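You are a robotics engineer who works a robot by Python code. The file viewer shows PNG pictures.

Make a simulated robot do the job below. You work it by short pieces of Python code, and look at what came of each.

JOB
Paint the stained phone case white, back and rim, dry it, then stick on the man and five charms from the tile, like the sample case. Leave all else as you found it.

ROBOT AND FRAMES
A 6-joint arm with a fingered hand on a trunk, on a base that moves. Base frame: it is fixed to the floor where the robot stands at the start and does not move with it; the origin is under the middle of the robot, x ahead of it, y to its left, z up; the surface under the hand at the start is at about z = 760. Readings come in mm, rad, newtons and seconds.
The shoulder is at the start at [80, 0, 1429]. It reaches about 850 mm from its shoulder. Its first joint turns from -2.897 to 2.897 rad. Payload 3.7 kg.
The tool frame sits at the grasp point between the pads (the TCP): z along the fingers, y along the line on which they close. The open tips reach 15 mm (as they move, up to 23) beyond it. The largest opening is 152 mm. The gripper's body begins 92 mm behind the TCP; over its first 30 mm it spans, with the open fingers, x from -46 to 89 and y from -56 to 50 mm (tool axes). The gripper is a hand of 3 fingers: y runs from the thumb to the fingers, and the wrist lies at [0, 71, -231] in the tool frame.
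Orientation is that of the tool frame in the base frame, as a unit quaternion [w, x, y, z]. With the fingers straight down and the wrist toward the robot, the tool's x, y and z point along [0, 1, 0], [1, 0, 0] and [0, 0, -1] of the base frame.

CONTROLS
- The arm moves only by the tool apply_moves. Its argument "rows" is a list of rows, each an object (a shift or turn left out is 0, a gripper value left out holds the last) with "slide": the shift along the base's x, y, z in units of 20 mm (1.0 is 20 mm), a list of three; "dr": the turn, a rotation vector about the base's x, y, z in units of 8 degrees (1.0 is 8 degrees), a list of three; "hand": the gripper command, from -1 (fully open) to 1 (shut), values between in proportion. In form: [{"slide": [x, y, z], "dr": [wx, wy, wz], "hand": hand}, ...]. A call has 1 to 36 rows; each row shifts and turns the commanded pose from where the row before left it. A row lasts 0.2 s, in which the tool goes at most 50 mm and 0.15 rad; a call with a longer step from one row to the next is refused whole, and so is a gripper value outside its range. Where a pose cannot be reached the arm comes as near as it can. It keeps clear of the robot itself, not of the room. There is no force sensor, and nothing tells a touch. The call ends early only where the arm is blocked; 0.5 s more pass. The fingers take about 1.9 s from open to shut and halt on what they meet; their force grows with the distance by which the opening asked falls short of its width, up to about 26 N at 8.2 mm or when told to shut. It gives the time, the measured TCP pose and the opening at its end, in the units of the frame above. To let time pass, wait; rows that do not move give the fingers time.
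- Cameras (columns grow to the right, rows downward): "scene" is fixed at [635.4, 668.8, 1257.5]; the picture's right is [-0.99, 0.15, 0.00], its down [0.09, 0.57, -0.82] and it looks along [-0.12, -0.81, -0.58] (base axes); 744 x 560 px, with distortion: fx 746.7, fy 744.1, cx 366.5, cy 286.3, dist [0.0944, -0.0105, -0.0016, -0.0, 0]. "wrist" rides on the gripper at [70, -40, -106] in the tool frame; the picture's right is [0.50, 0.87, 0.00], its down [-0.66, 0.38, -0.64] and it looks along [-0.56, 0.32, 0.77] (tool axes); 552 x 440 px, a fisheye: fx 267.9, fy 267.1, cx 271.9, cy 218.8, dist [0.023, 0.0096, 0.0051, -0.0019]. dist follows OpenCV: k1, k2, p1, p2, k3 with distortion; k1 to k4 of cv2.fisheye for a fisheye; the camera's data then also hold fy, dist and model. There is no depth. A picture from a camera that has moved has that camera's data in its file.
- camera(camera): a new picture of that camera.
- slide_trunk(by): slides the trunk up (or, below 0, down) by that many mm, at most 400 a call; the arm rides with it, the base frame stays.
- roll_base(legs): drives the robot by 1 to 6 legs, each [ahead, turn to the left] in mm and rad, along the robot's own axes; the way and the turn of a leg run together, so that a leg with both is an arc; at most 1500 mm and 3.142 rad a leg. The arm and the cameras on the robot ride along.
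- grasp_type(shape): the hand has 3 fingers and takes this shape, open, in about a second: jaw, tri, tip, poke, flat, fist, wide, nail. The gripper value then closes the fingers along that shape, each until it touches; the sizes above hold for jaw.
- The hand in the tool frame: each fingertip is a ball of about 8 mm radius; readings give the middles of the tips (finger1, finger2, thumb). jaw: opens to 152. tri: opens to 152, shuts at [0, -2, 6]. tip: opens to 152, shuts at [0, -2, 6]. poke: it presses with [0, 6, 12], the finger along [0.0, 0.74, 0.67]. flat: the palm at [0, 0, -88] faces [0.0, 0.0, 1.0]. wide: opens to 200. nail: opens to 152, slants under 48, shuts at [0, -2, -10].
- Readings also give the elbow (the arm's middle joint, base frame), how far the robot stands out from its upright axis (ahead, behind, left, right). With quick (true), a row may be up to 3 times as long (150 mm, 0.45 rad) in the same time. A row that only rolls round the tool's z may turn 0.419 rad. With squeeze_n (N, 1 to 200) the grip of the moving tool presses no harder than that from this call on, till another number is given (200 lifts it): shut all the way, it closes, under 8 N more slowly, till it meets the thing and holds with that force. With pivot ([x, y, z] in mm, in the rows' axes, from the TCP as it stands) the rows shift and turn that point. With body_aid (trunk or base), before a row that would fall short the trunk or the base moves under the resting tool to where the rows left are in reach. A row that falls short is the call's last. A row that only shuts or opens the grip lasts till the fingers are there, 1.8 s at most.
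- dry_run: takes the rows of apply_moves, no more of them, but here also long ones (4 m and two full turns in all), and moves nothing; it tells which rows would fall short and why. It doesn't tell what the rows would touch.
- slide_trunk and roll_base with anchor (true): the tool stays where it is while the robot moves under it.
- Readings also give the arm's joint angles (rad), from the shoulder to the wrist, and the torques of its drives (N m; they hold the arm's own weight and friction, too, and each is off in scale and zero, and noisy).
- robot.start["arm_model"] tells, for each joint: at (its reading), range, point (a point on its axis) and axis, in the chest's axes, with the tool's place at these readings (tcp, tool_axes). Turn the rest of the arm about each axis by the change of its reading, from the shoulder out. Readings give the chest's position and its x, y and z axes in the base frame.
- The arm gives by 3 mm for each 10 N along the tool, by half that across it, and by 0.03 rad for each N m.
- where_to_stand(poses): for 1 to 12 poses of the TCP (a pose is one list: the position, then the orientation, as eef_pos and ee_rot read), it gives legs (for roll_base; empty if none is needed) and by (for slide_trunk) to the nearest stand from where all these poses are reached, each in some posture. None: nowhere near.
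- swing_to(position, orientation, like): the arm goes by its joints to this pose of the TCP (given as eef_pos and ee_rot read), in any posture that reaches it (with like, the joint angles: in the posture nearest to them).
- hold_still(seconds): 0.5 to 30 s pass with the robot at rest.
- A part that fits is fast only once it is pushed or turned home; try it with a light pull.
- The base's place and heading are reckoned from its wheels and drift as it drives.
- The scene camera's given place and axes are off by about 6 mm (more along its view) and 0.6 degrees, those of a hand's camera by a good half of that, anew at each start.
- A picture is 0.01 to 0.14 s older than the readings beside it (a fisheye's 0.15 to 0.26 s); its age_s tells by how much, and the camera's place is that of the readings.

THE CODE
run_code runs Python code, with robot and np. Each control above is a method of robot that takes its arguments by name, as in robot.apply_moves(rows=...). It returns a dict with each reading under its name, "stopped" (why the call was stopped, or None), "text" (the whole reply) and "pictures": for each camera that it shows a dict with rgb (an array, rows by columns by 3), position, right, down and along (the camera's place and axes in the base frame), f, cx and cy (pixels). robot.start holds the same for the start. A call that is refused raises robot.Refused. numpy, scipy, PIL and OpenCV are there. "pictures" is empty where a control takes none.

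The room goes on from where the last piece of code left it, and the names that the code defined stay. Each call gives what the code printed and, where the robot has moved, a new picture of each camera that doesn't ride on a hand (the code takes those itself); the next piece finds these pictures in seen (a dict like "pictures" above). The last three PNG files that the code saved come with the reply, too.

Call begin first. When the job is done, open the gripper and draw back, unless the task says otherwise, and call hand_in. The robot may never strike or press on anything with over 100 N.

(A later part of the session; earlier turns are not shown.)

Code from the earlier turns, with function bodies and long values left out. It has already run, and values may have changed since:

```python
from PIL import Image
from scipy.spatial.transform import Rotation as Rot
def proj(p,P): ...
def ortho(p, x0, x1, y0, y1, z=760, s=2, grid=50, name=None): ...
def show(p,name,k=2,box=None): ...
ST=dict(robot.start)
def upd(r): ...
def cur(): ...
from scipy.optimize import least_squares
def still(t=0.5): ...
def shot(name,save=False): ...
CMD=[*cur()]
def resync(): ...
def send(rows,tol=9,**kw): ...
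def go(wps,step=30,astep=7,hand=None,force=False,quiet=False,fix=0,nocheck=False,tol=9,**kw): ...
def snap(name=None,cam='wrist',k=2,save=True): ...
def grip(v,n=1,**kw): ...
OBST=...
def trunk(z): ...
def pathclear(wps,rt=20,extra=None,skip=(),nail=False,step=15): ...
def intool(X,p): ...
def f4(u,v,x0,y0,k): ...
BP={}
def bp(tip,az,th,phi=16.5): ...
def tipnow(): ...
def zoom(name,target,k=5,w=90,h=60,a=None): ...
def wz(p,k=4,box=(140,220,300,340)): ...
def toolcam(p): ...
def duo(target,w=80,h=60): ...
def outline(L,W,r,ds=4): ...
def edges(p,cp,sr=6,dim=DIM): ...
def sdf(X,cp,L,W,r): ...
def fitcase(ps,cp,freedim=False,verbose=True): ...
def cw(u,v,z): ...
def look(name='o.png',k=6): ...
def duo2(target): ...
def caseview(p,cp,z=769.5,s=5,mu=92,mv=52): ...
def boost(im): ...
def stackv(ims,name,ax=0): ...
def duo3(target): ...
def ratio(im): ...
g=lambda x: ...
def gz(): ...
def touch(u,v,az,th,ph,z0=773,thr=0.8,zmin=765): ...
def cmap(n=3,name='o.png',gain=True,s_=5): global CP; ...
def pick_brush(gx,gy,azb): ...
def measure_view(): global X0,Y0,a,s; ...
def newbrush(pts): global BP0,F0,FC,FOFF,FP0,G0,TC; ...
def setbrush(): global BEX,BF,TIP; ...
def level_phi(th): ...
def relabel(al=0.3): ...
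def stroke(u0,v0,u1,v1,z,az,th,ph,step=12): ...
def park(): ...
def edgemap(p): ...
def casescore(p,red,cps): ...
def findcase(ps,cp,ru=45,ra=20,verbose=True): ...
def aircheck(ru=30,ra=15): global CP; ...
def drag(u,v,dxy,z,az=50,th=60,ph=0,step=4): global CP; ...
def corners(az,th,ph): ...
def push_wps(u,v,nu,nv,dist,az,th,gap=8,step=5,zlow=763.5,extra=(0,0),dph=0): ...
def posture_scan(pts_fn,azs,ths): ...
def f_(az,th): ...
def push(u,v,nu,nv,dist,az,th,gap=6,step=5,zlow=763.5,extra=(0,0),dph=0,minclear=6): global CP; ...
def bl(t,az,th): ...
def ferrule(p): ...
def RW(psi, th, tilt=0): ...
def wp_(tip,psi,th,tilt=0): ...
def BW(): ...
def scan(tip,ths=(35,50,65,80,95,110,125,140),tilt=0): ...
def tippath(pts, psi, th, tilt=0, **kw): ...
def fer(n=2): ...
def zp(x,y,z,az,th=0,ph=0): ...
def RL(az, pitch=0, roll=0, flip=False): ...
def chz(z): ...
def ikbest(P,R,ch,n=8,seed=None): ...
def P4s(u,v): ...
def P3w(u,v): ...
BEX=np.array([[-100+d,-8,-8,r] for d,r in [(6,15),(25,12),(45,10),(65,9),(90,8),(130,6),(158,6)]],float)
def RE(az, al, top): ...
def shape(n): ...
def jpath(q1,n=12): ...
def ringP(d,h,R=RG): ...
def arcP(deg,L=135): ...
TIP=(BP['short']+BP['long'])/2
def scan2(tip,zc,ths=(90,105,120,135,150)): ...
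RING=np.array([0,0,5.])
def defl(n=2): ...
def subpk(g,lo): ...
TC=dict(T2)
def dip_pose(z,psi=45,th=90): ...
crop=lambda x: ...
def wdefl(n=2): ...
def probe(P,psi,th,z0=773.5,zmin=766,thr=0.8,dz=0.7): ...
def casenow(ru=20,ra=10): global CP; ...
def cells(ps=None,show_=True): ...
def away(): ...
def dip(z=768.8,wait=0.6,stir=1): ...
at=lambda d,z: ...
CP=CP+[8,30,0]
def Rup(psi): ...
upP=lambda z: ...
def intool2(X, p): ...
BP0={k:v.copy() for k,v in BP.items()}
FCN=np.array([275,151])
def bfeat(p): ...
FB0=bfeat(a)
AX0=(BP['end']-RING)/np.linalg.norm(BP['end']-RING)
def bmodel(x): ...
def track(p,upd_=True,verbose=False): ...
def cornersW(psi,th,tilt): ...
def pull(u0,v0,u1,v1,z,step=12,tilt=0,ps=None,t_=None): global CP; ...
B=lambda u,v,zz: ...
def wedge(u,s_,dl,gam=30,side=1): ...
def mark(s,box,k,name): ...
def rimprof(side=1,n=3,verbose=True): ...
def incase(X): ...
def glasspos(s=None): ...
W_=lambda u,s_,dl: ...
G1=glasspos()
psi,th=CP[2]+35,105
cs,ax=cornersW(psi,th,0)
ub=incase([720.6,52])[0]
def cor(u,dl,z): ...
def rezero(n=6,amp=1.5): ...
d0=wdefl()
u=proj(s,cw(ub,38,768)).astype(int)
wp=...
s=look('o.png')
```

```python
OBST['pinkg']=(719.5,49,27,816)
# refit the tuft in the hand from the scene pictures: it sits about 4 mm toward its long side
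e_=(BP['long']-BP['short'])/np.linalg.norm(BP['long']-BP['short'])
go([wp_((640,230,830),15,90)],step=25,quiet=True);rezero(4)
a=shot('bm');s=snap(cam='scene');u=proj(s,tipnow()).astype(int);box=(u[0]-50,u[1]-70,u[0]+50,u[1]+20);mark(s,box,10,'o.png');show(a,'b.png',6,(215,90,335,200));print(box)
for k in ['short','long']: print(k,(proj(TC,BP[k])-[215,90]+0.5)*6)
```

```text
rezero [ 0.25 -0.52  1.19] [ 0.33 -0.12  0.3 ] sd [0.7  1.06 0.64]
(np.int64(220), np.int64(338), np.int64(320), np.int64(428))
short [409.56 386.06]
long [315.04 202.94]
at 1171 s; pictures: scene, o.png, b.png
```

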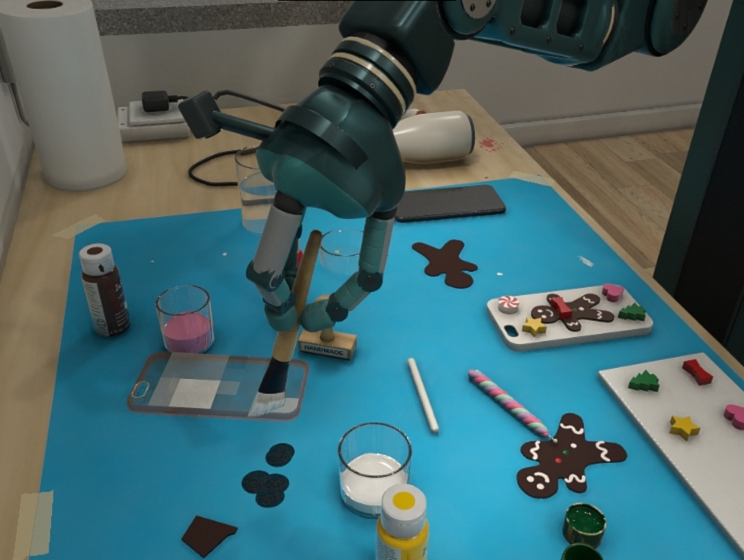

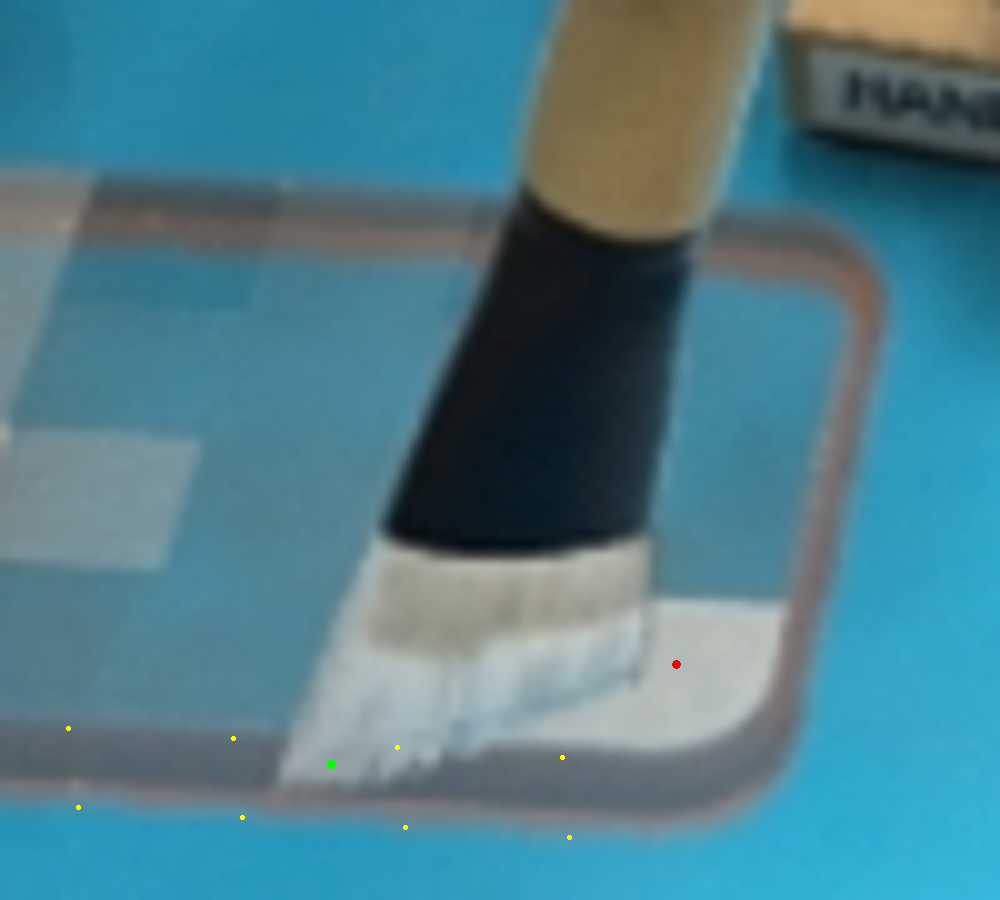

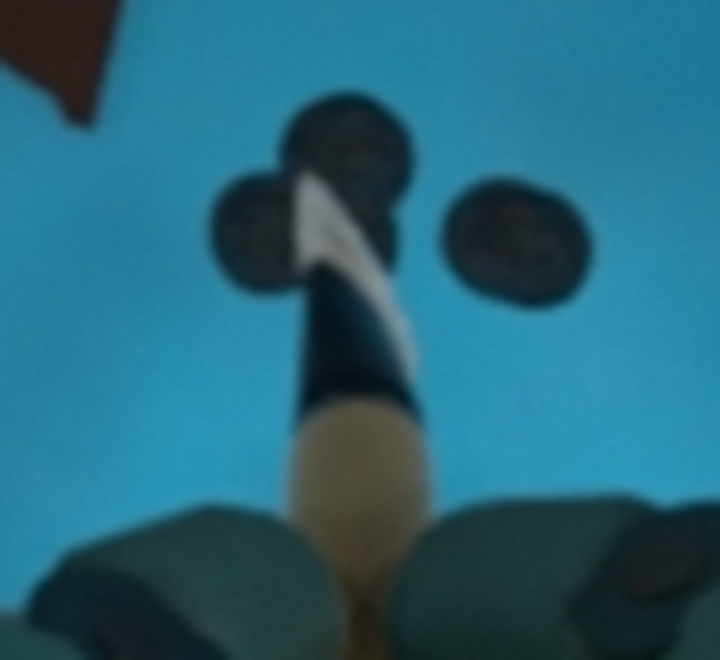

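```python
def refit(s,box,k,pl,ps_,wl):
    global BP0,FB0,AX0,FCN
    P,R=CMD[0],CMD[1]
    ul=np.array(f4(pl[0],pl[1],box[0],box[1],k));us=np.array(f4(ps_[0],ps_[1],box[0],box[1],k));uw=np.array(f4(wl[0],wl[1],215,90,6))
    L=least_squares(lambda x:np.r_[proj(s,P+R@x)-ul,proj(TC,x)-uw],BP['long']);g0=L.x+BP['short']-BP['long']
    S_=least_squares(lambda x:np.r_[proj(s,P+R@x)-us,0.3*(x-g0)],g0)
    print('long',L.x,L.fun,'short',S_.x,np.linalg.norm(S_.x-L.x))
    BP['long'],BP['short']=L.x,S_.x;m=(L.x+S_.x)/2;ax=(RING-m)/np.linalg.norm(RING-m);BP['end']=m+ax*160.5;setbrush()
    BP0={k_:v.copy() for k_,v in BP.items()};FB0=np.mean([bfeat(snap()) for i in range(3)],0);AX0=ax;print(TIP,BW(),FB0)
refit(s,box,10,(282,785),(640,683),(302,172))
def shove(u,v,psi,th,dist,z=769.0,step=5,dr=None,quiet=False):
    # tuft-first push on the back: the case follows
    global CP
    ax=RW(psi,th)@BW().T@BF[:,0]
    if dr is None: dr=-ax[:2]/np.linalg.norm(ax[:2])
    P=cw(u,v,0);at=lambda d,zz:wp_((P[0]+dr[0]*d,P[1]+dr[1]*d,zz),psi,th)
    t=tipnow();wp=[at(0,max(t[2],790)),at(0,776),(*at(0,z),3),(*at(dist,z),step),(*at(dist,782),6)]
    c=pathclear(wp,12,BEX)
    if c[0][0]<4 or c[1]>1: raise Exception('path %s'%(c,))
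    go(wp,step=25,quiet=True);still();old=CP.copy();CP=CP+np.r_[np.array(dr)*dist*0.8,0];casenow(12+0.3*dist,20)
    if not quiet: print('t%.0f shove moved'%ST['t'],CP-old,'now',CP,'clear',c[0][:2])
shove(-3,0,10,62,50,z=769.5)
```

```text
long [  8.01 -12.21 103.78] [-0.32  0.04  0.1   0.33] short [-6.97 11.71 95.46] 29.418725933498276
[ 0.52 -0.25 99.62] [[ 0.15  0.51 -0.85]
 [-0.24 -0.81 -0.53]
 [-0.96  0.28  0.  ]] [267.71 142.81 281.87 327.82]
t1178 shove moved [16.48 45.76 -1.02] now [703.12 167.48 -14.01] clear (np.float64(21.8), 'red')
at 1178 s; pictures: scene
```

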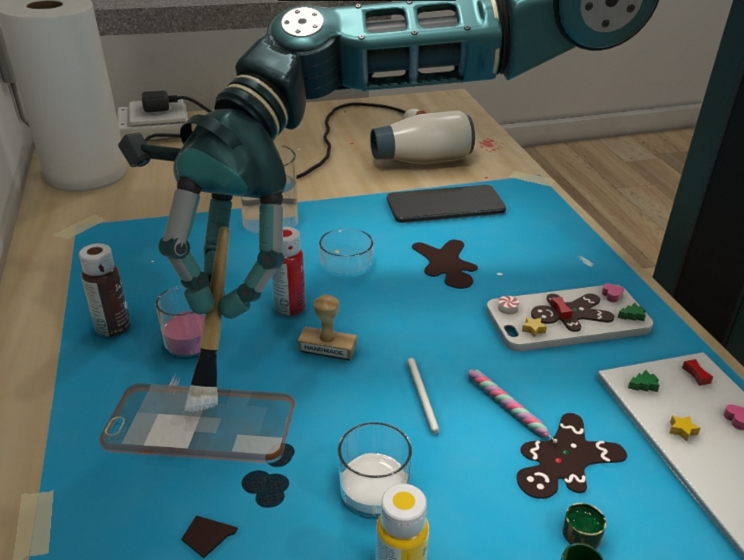

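```python
still();FB0=np.mean([bfeat(snap()) for i in range(3)],0);print(FB0)
dip();still();track(snap(),True,True)
psi,th=CP[2],50
W_=lambda u,s_,dl:wp_(wedge(u,s_,dl,40),psi,th)
wp=[wp_(cw(0,45,830),20,80),wp_(cw(0,48,795),psi,th),W_(0,4,-8)]
print(pathclear(wp+[W_(0,10,3)],12,BEX))
go(wp[:2],step=25,quiet=True);rezero(4);go(wp[2:],step=6,quiet=True);still();d0=wdefl()
for s_,dl in [(4,-2),(4,0),(5,1.5),(6,3),(8,3.5),(10,3.5)]:
    go([W_(0,s_,dl)],step=3,quiet=True);still();print(s_,dl,wdefl()-d0,casenow(6,4),tipnow())
s=snap(cam='scene');u=proj(s,cw(0,38,768)).astype(int);mark(s,(u[0]-60,u[1]-60,u[0]+60,u[1]+30),10,'o.png');show(snap(),'b.png',6,(215,90,335,200))
```

```text
[272.17 147.42 273.05 327.89]
feat [ 0.53  3.1   0.85 -0.85] tip moved [-2.55  2.23 -0.99] slide in 0.9
((np.float64(31.0), 'whiteg', 22, array([569., 233., 925.])), np.float64(0.0), array([-0.17, -0.09,  0.  ,  1.35,  1.9 , -0.28,  1.61]))
rezero [-0.92  0.06 -0.48] [ 0.14  0.25 -0.25] sd [0.98 0.78 0.37]
4 -2 [ 0.29 -0.36 -0.33] [-0.04  0.04  0.09] [714.55 211.69 768.81]
4 0 [ 0.41 -0.55 -0.5 ] [-0.47 -3.37  0.47] [714.65 208.49 766.11]
5 1.5 [1.06 0.05 0.23] [-0.67 -3.92 -0.14] [713.05 205.53 766.44]
6 3 [1.17 0.2  0.43] [-1.16 -5.3  -0.83] [712.65 201.03 765.44]
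8 3.5 [ 1.1  -0.18  0.  ] [-0.65 -6.43  0.44] [711.65 195.69 763.71]
10 3.5 [ 1.26 -0.4  -0.19] [-1.02 -5.65  0.3 ] [711.65 190.99 761.21]
at 1203 s; pictures: scene, o.png, b.png
```

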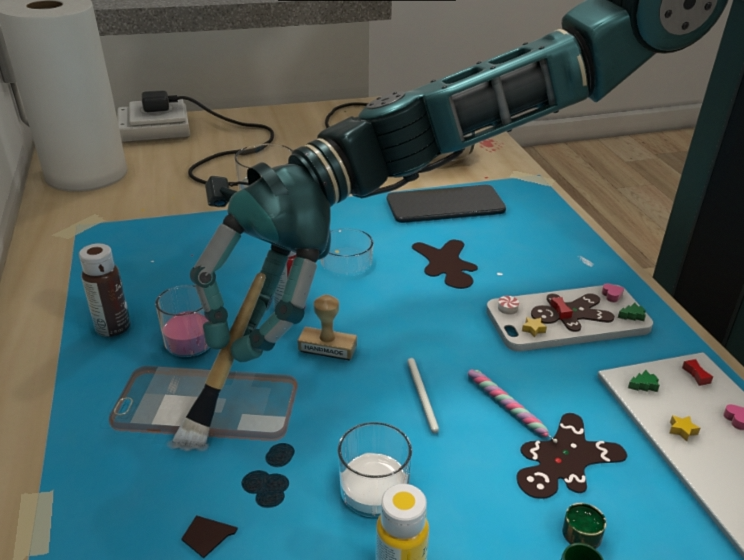

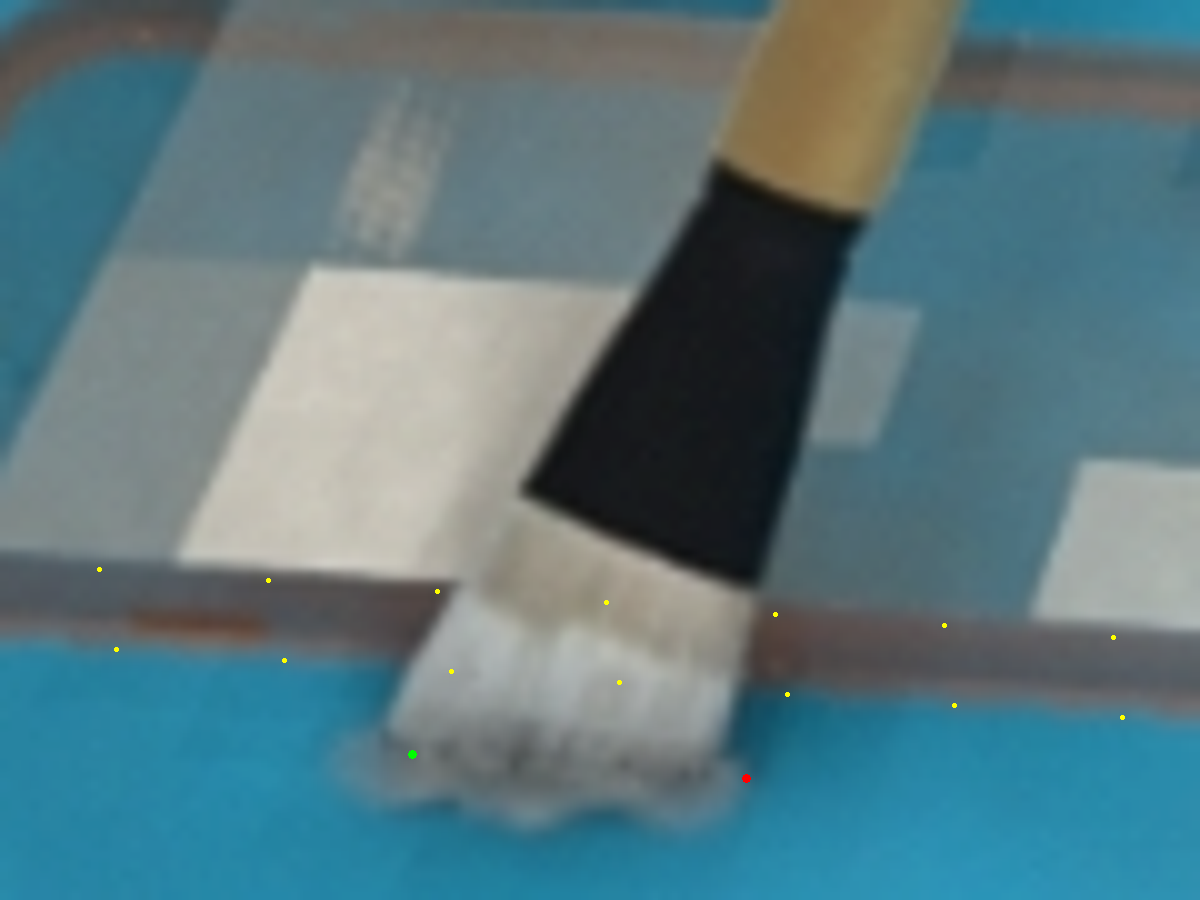

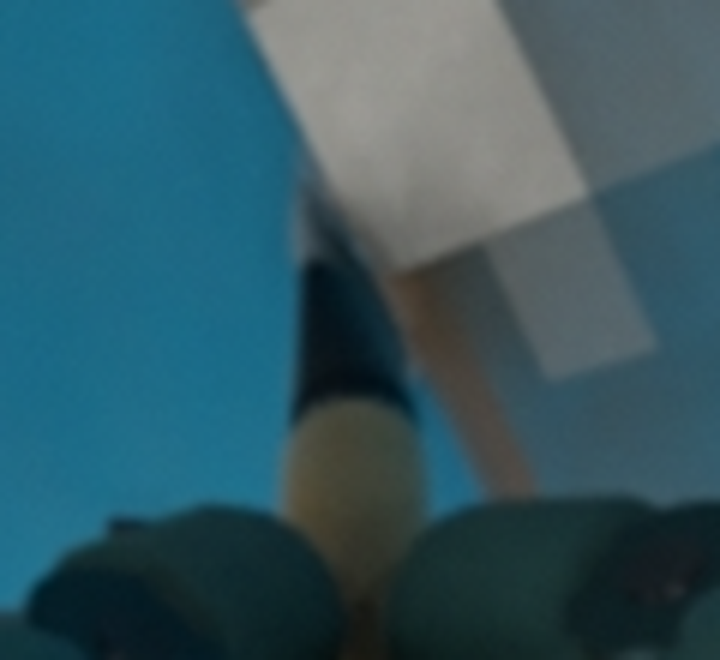

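```python
go([(CMD[0]+[0,4,22],None)],step=8,quiet=True);away();casenow(8,5);print(CP);M1=cells();s=look('o.png')
Image.fromarray(s['rgb']).crop((100,330,330,520)).resize((1380,1140),Image.LANCZOS).save('o.png')
```

```text
[699.14 142.87 -13.75]
   v:  27    9   -9  -27
 66.5   57   50   47   88
 47.5   91   93   82   90
 28.5  102  101   80   91
  9.5  102  102   84   91
 -9.5   68   84   54   69
-28.5   61   62   53   74
-47.5   93   65   56   68
-66.5   95   53   44   67
at 1208 s; pictures: scene, o.png
```

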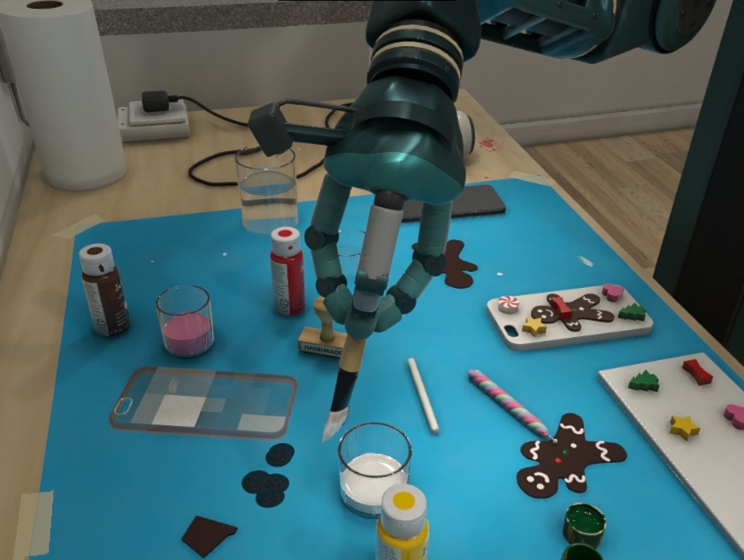

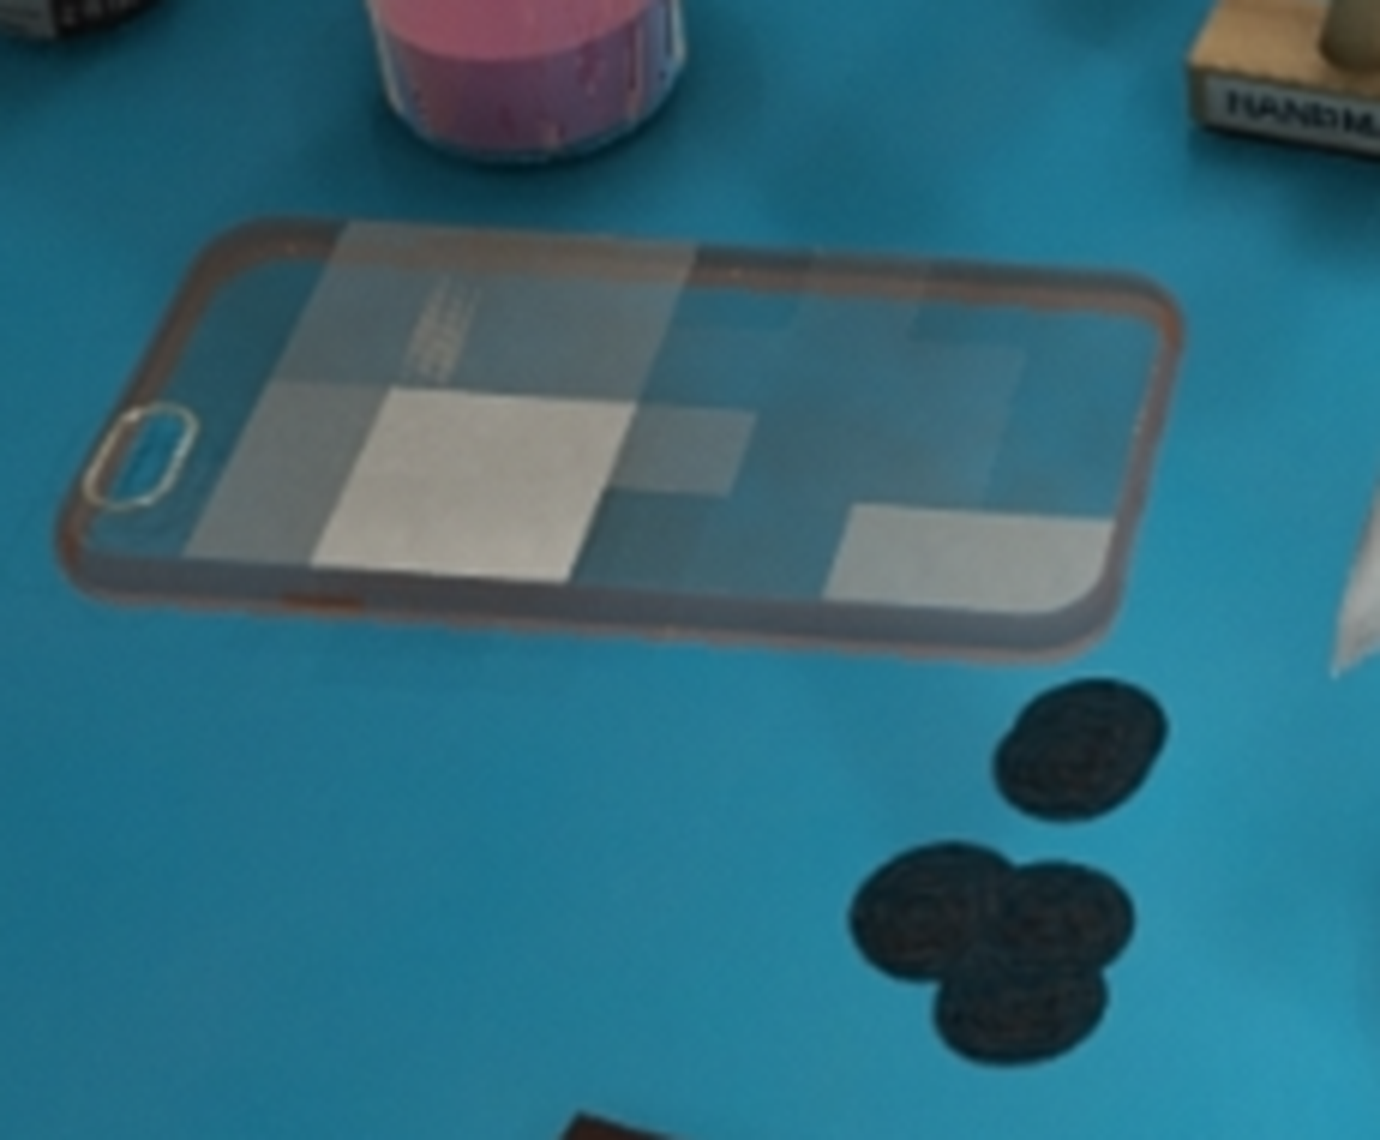

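```python
ud=lambda a:np.array([np.cos(np.radians(a)),np.sin(np.radians(a))])
go([wp_((700,170,830),65,110)],step=25,quiet=True);still();track(snap(),False,True)
BP.update({k:v.copy() for k,v in BP0.items()});setbrush()
shove(35,0,75,118,75,z=769.6,dr=ud(28),step=8)
```

```text
feat [ 0.16  0.1   1.55 -1.64] tip moved [ 2.19 -1.8   1.43] slide in -0.4
t1215 shove moved [58.8  28.63  3.76] now [757.94 171.5   -9.99] clear (np.float64(41.8), 'pinkg')
at 1215 s; pictures: scene
```

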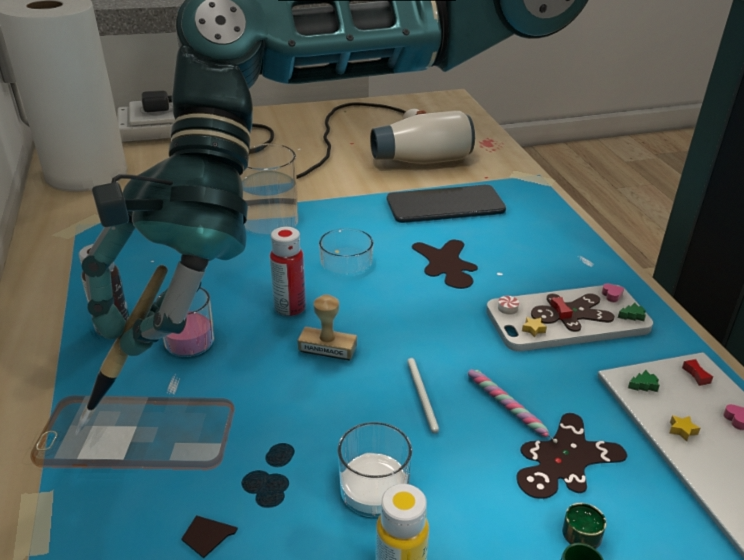

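```python
def casenow(ru=20,ra=10,both=False):
    global CP
    ps=[snap(cam='scene')] if CP[0]<800 and not both else [snap(cam='scene'),snap()]
    c,q=findcase(ps,CP,ru,ra,False);d=c-CP;CP=c
    if q<0.22: raise Exception('case lost %s %.2f'%(c,q))
    return d
shove(15,-24,70,118,55,z=769.6,dr=ud(12),step=8)
go([wp_((760,190,830),75,120)],step=20,quiet=True);a=shot('x');s=snap(cam='scene')
print(findcase([a],CP,10,8),findcase([s],CP,10,8))
ortho(a,700,960,60,300,760,4,20,'o.png');show(a,'b.png',2)
```

```text
t1220 shove moved [34.65  8.09  2.38] now [792.59 179.59  -7.6 ] clear (np.float64(44.0), 'pinkg')
case [792.77 178.85  -8.22] score 0.38
case [792.64 179.25  -7.25] score 0.59
(array([792.77, 178.85,  -8.22]), 0.375) (array([792.64, 179.25,  -7.25]), 0.5875)
at 1222 s; pictures: scene, o.png, b.png
```

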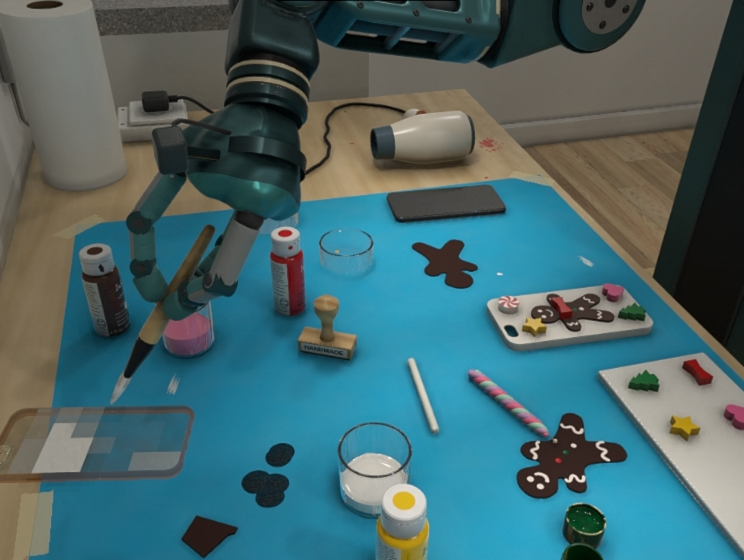

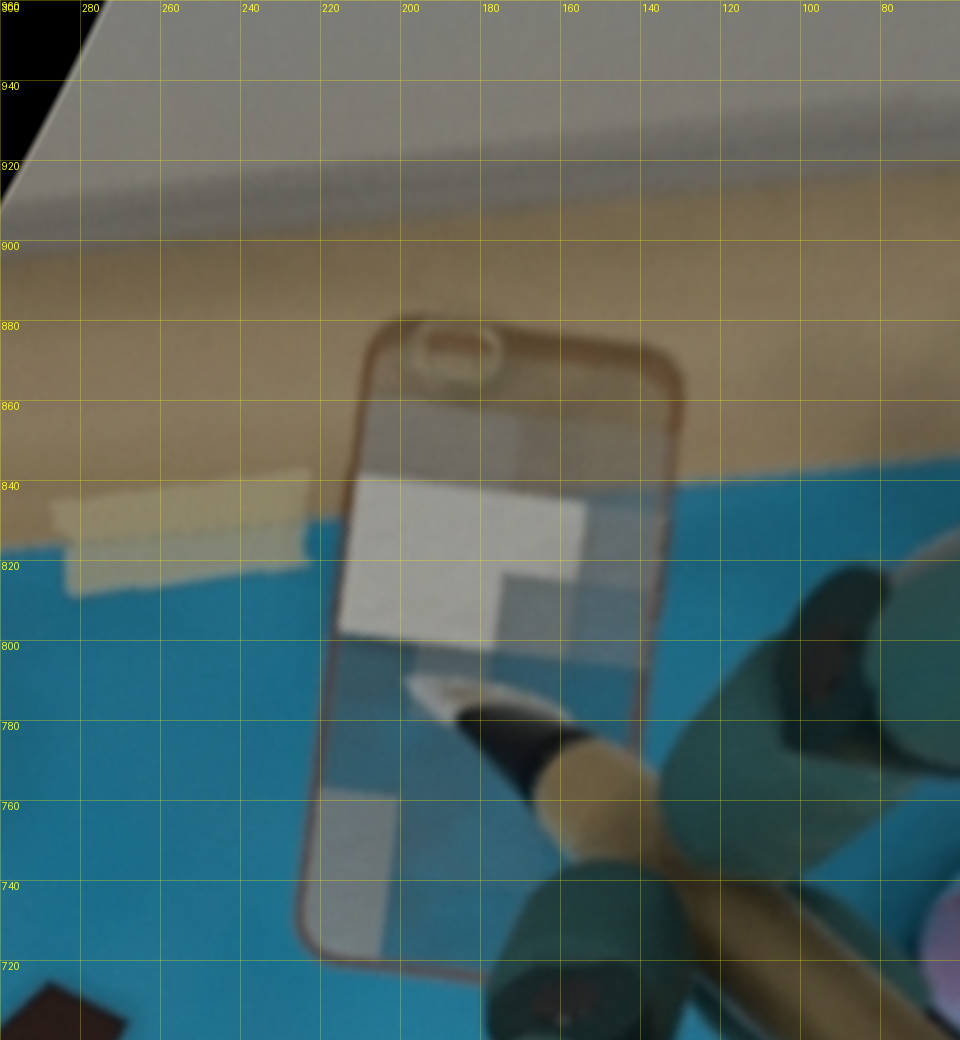

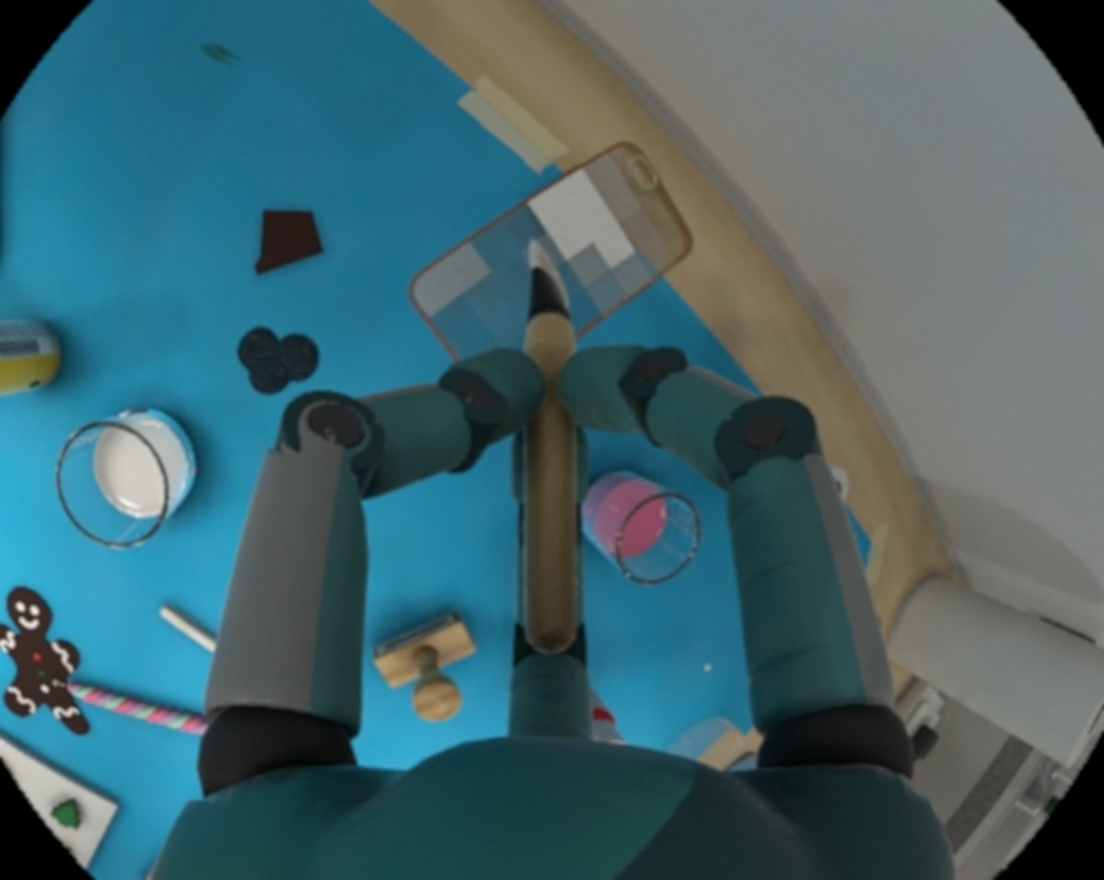

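```python
dip();still();track(snap(),False,True)
psi,th=90+CP[2]+4,122
P0=cw(-79,-8,765);dr=ud(3)
at=lambda d,z=765.5:wp_((P0[0]+dr[0]*(d-2.5),P0[1]+dr[1]*(d-2.5),z),psi,th)
wp=[at(-10,825),at(-10,785),at(-8)]
print(pathclear(wp+[at(55)],12,BEX))
go(wp[:2],step=25,quiet=True);rezero(4);go(wp[2:],step=6,quiet=True);still();d0=wdefl()
for d in [15,30,36,40,44,48,52]:
    go([at(d)],step=4,quiet=True);still();dd=wdefl()-d0;print(d,dd,casenow(22,10),CP,tipnow())
    if np.linalg.norm(dd)>2.2: break
a=snap();show(a,'b.png',4,(180,30,400,220))
```

```text
feat [ 0.9   3.11  0.36 -1.8 ] tip moved [-2.54  2.73 -0.73] slide in 0.7
((np.float64(28.4), 'whiteg', 22, array([561., 228., 922.])), np.float64(0.0), array([-0.12,  0.21,  0.  ,  1.28,  0.83, -1.37,  0.76]))
rezero [ 0.11 -0.78 -0.93] [-0.19 -0.14  0.06] sd [0.42 0.68 0.37]
15 [-0.58  0.19  0.31] [13.42 -0.59  2.82] [806.01 179.    -4.78] [724.13 182.38 766.62]
30 [-0.36  0.23  0.51] [14.42 -1.    0.55] [820.43 178.    -4.23] [738.93 182.28 766.92]
36 [-0.63  0.18  0.26] [4.54 0.2  0.24] [824.96 178.2   -3.99] [745.53 183.98 767.82]
40 [-0.38  0.32  0.73] [ 5.78 -0.32 -0.07] [830.74 177.88  -4.06] [749.23 183.38 767.02]
44 [-0.4   0.37  0.73] [4.18 0.13 0.27] [834.91 178.01  -3.79] [754.03 185.18 766.92]
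48 [-0.41  0.4   0.67] [ 4.5  -0.53 -0.22] [839.41 177.49  -4.  ] [757.13 185.18 766.02]
52 [-3.75  0.63 -0.93] [ 0.13  0.48 -0.23] [839.54 177.97  -4.23] [761.77 185.32 767.82]
at 1247 s; pictures: scene, b.png
```

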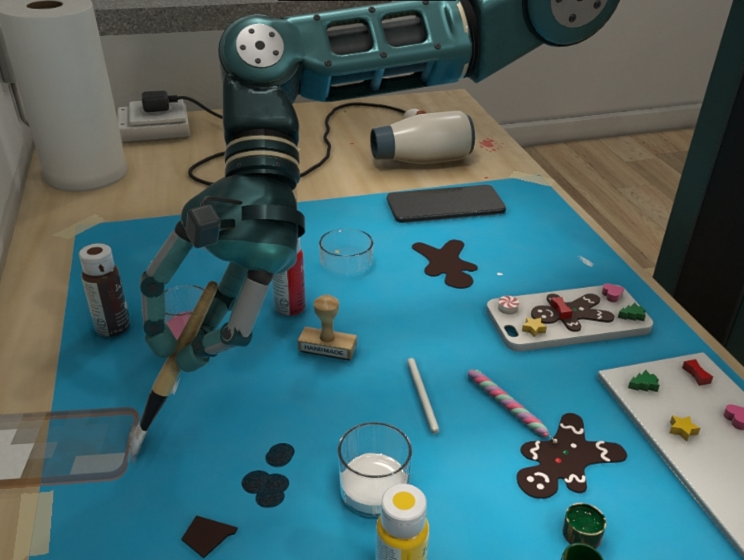

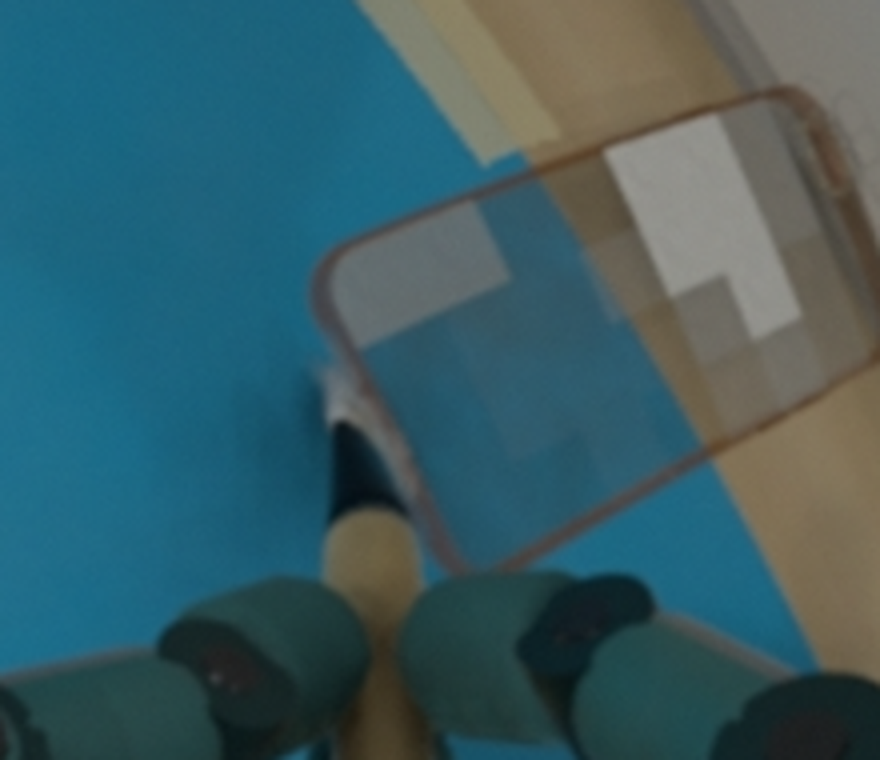

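```python
wp=[]
for k in range(10): wp+=[(*at(51.5,767.3),2.5),(*at(51.5,762.5),2.5)]
go(wp,quiet=True);still();print(wdefl()-d0,casenow(8,6),CP,tipnow())
go([at(42,766),at(5,790)],step=10,quiet=True)
a=shot('x');show(a,'b.png',6,(230,50,400,190));s=snap(cam='scene');show(s,'o.png',8,(0,390,170,500))
```

```text
[-2.3   1.14 -0.06] [ 0.7  -4.01  3.63] [840.24 173.95  -0.6 ] [762.46 185.4  764.06]
at 1259 s; pictures: scene, b.png, o.png
```

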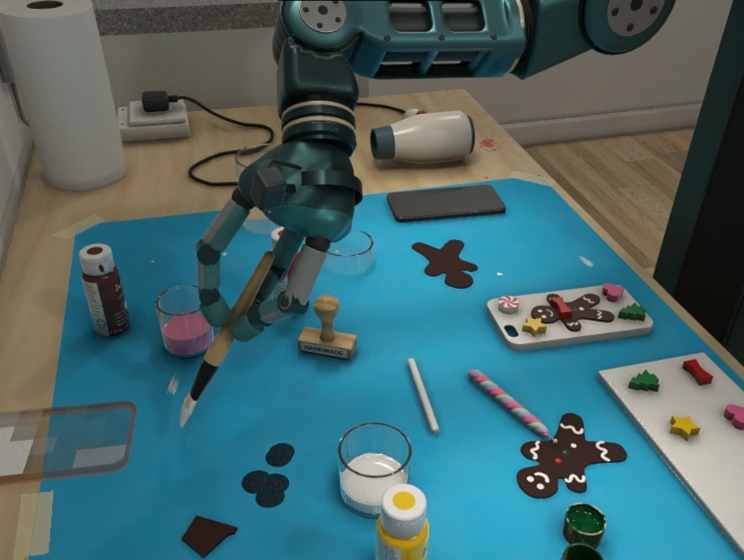

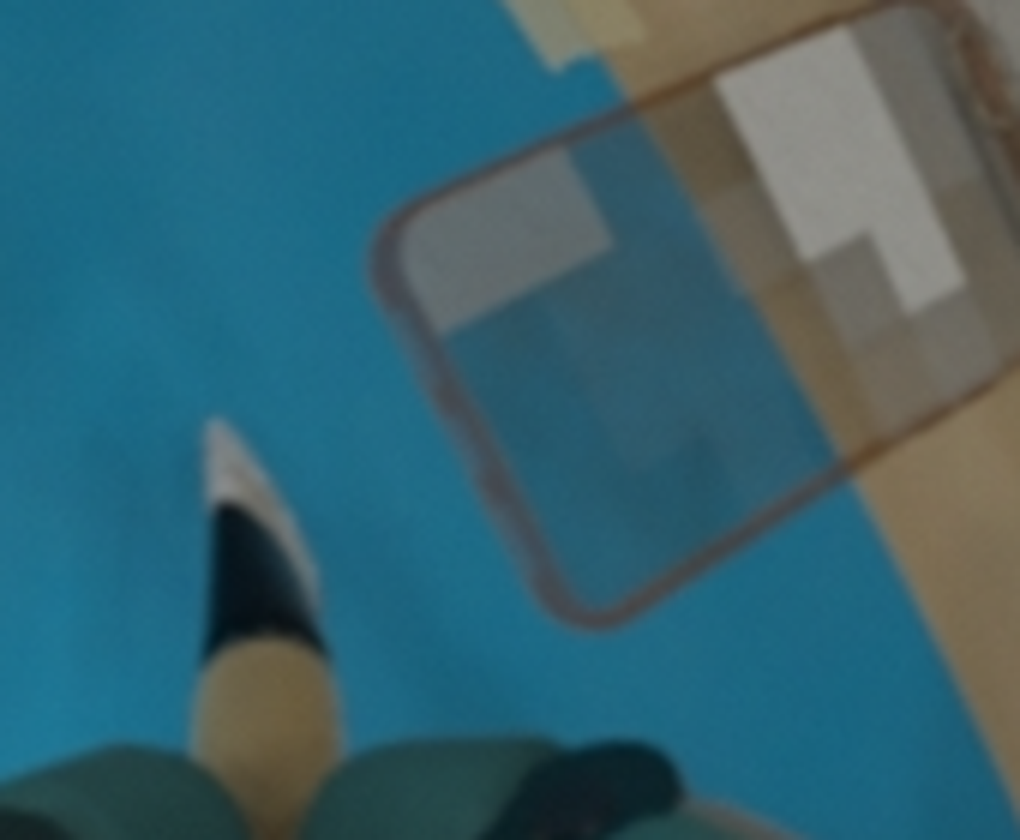

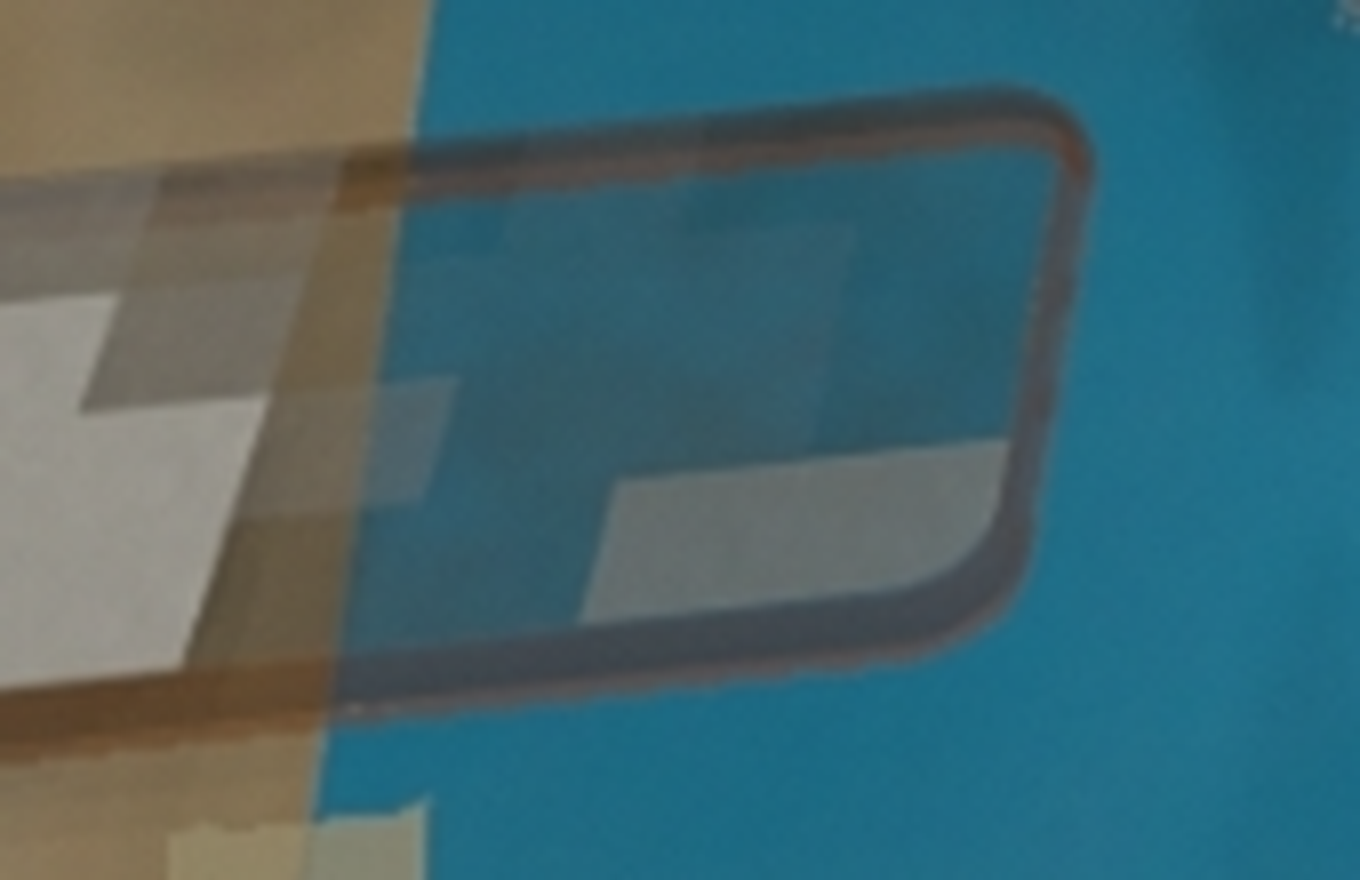

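```python
aB=a;sB=s
psi,th=90+CP[2]-8,97
P0=cw(-79,0,765);dr=ud(4)
at=lambda d,z=765.5:wp_((P0[0]+dr[0]*(d-2.5),P0[1]+dr[1]*(d-2.5),z),psi,th)
for ps_ in [70,80,90]:
    psi=ps_;print(ps_,pathclear([at(-10,785),at(5,762)],12,BEX))
```

```text
70 ((np.float64(59.8), 'pinkg', 15, array([743., 152., 857.])), np.float64(0.0), array([-0.08,  0.49,  0.  ,  0.93,  0.92, -1.42,  1.18]))
80 ((np.float64(55.1), 'pinkg', 15, array([747., 149., 857.])), np.float64(0.0), array([-0.06,  0.61,  0.  ,  0.7 ,  0.9 , -1.51,  0.98]))
90 ((np.float64(52.7), 'pinkg', 15, array([752., 146., 857.])), np.float64(3.3), array([-0.05,  0.84,  0.  ,  0.24,  0.85, -1.47,  0.68]))
at 1259 s; pictures: none, as the robot has not moved
```

```python
go([(CMD[0]+[0,0,90],None)],step=30,quiet=True);upd(robot.slide_trunk(by=-60.0));resync()
psi,th=88,100
print(ST['chest position'],pathclear([at(-10,800),at(-10,785),at(5,762)],12,BEX))
go([at(-10,800),at(-10,785)],step=25,quiet=True);rezero(6)
go([at(-6,766)],step=6,quiet=True);still();d0=wdefl()
for d in [0,2,3.5,5,6.5,8]:
    go([at(d,766)],step=3,quiet=True);still();dd=wdefl()-d0;print(d,dd,casenow(6,5),tipnow())
    if dd[0]<-2.5: break
a=snap();show(a,'b.png',6,(215,70,375,210));s=snap(cam='scene');show(s,'o.png',8,(60,390,200,500))
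```

```text
[190.5, -0.9, 1364.3] ((np.float64(51.3), 'pinkg', 15, array([746., 147., 856.])), np.float64(0.0), array([-0.06,  0.56,  0.  ,  1.02,  0.88, -1.75,  1.06]))
rezero [ 0.18 -0.49 -0.87] [-0.39  0.12 -0.35] sd [0.79 0.63 0.59]
0 [-0.01  0.03 -0.03] [-3.74 -1.39 -0.65] [759.54 175.73 766.52]
2 [-1.27  0.21  0.03] [-0.41  0.23  0.6 ] [761.54 174.53 766.02]
3.5 [-2.18  0.3  -0.01] [ 4.77 -0.1  -0.2 ] [761.78 175.11 765.96]
5 [-4.22  0.74 -0.06] [-0.14  0.12  0.09] [762.93 174.35 766.78]
at 1274 s; pictures: scene, b.png, o.png
```

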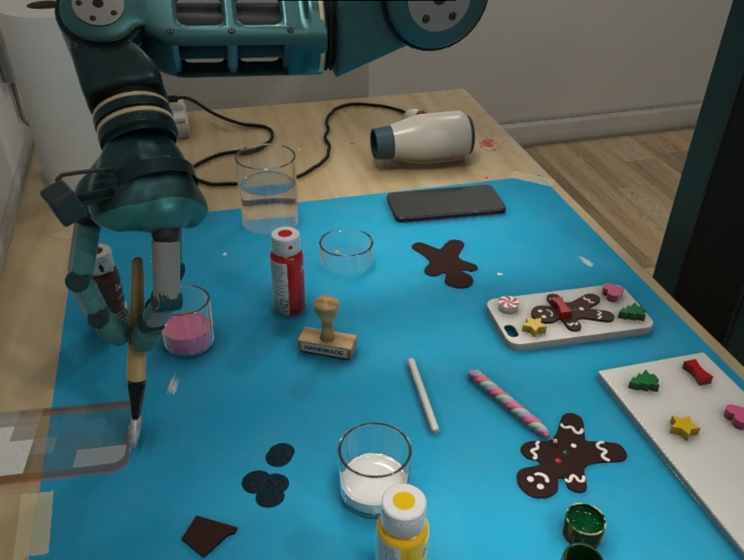

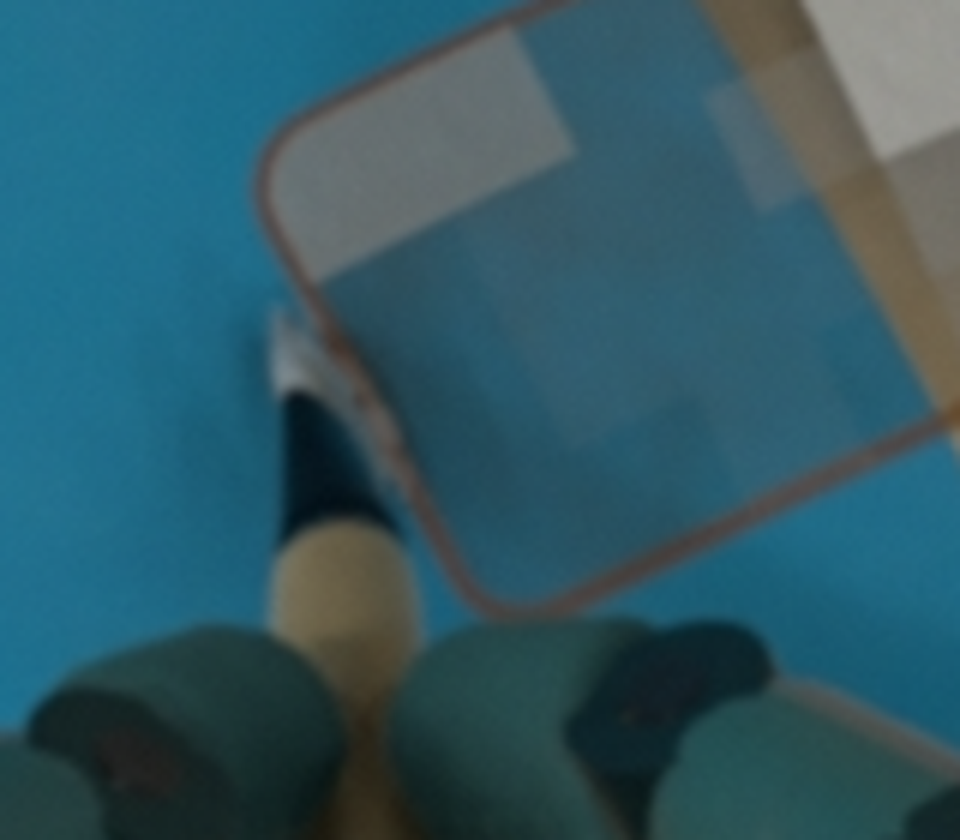

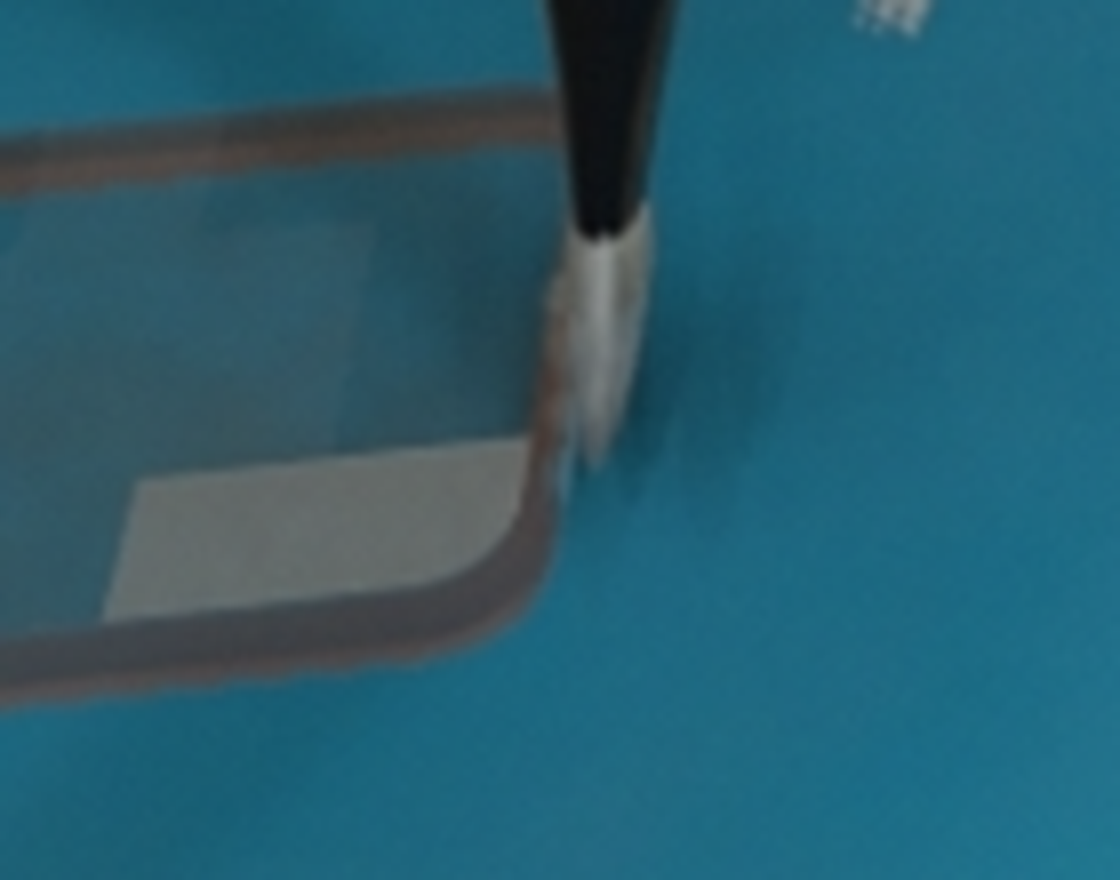

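```python
for rep in range(2):
    wp=[]
    for k in range(12): wp+=[(*at(-0.5,767),6),(*at(4.7,766.6),6),(*at(4.7,766.5),6),(*at(5,761.8),2.5),(*at(5,761.7),6),(*at(-0.5,762.5),6)]
    go(wp+[(*at(-0.5,767),6),(*at(4.7,766),6)],quiet=True);still();print(wdefl()-d0,tipnow())
go([at(-4,766),at(-45,790)],step=10,quiet=True)
go([wp_((718,183,790),88,122)],step=10,quiet=True)
a=shot('x');s=snap(cam='scene');print(casenow(8,6),CP)
stackv([wz(x,6,(250,50,400,190)) for x in (aB,a)],'b.png',1)
stackv([np.array(Image.fromarray(x['rgb']).crop((70,390,160,490)).resize((900,1000),Image.LANCZOS)) for x in (sB,s)],'o.png',1)
```

```text
[-2.27  0.25  0.02] [763.73 176.02 764.88]
[-0.64  0.71  0.02] [762.43 175.52 765.58]
[ 3.21 -6.17  5.86] [843.92 166.65   5.1 ]
at 1316 s; pictures: scene, b.png, o.png
```

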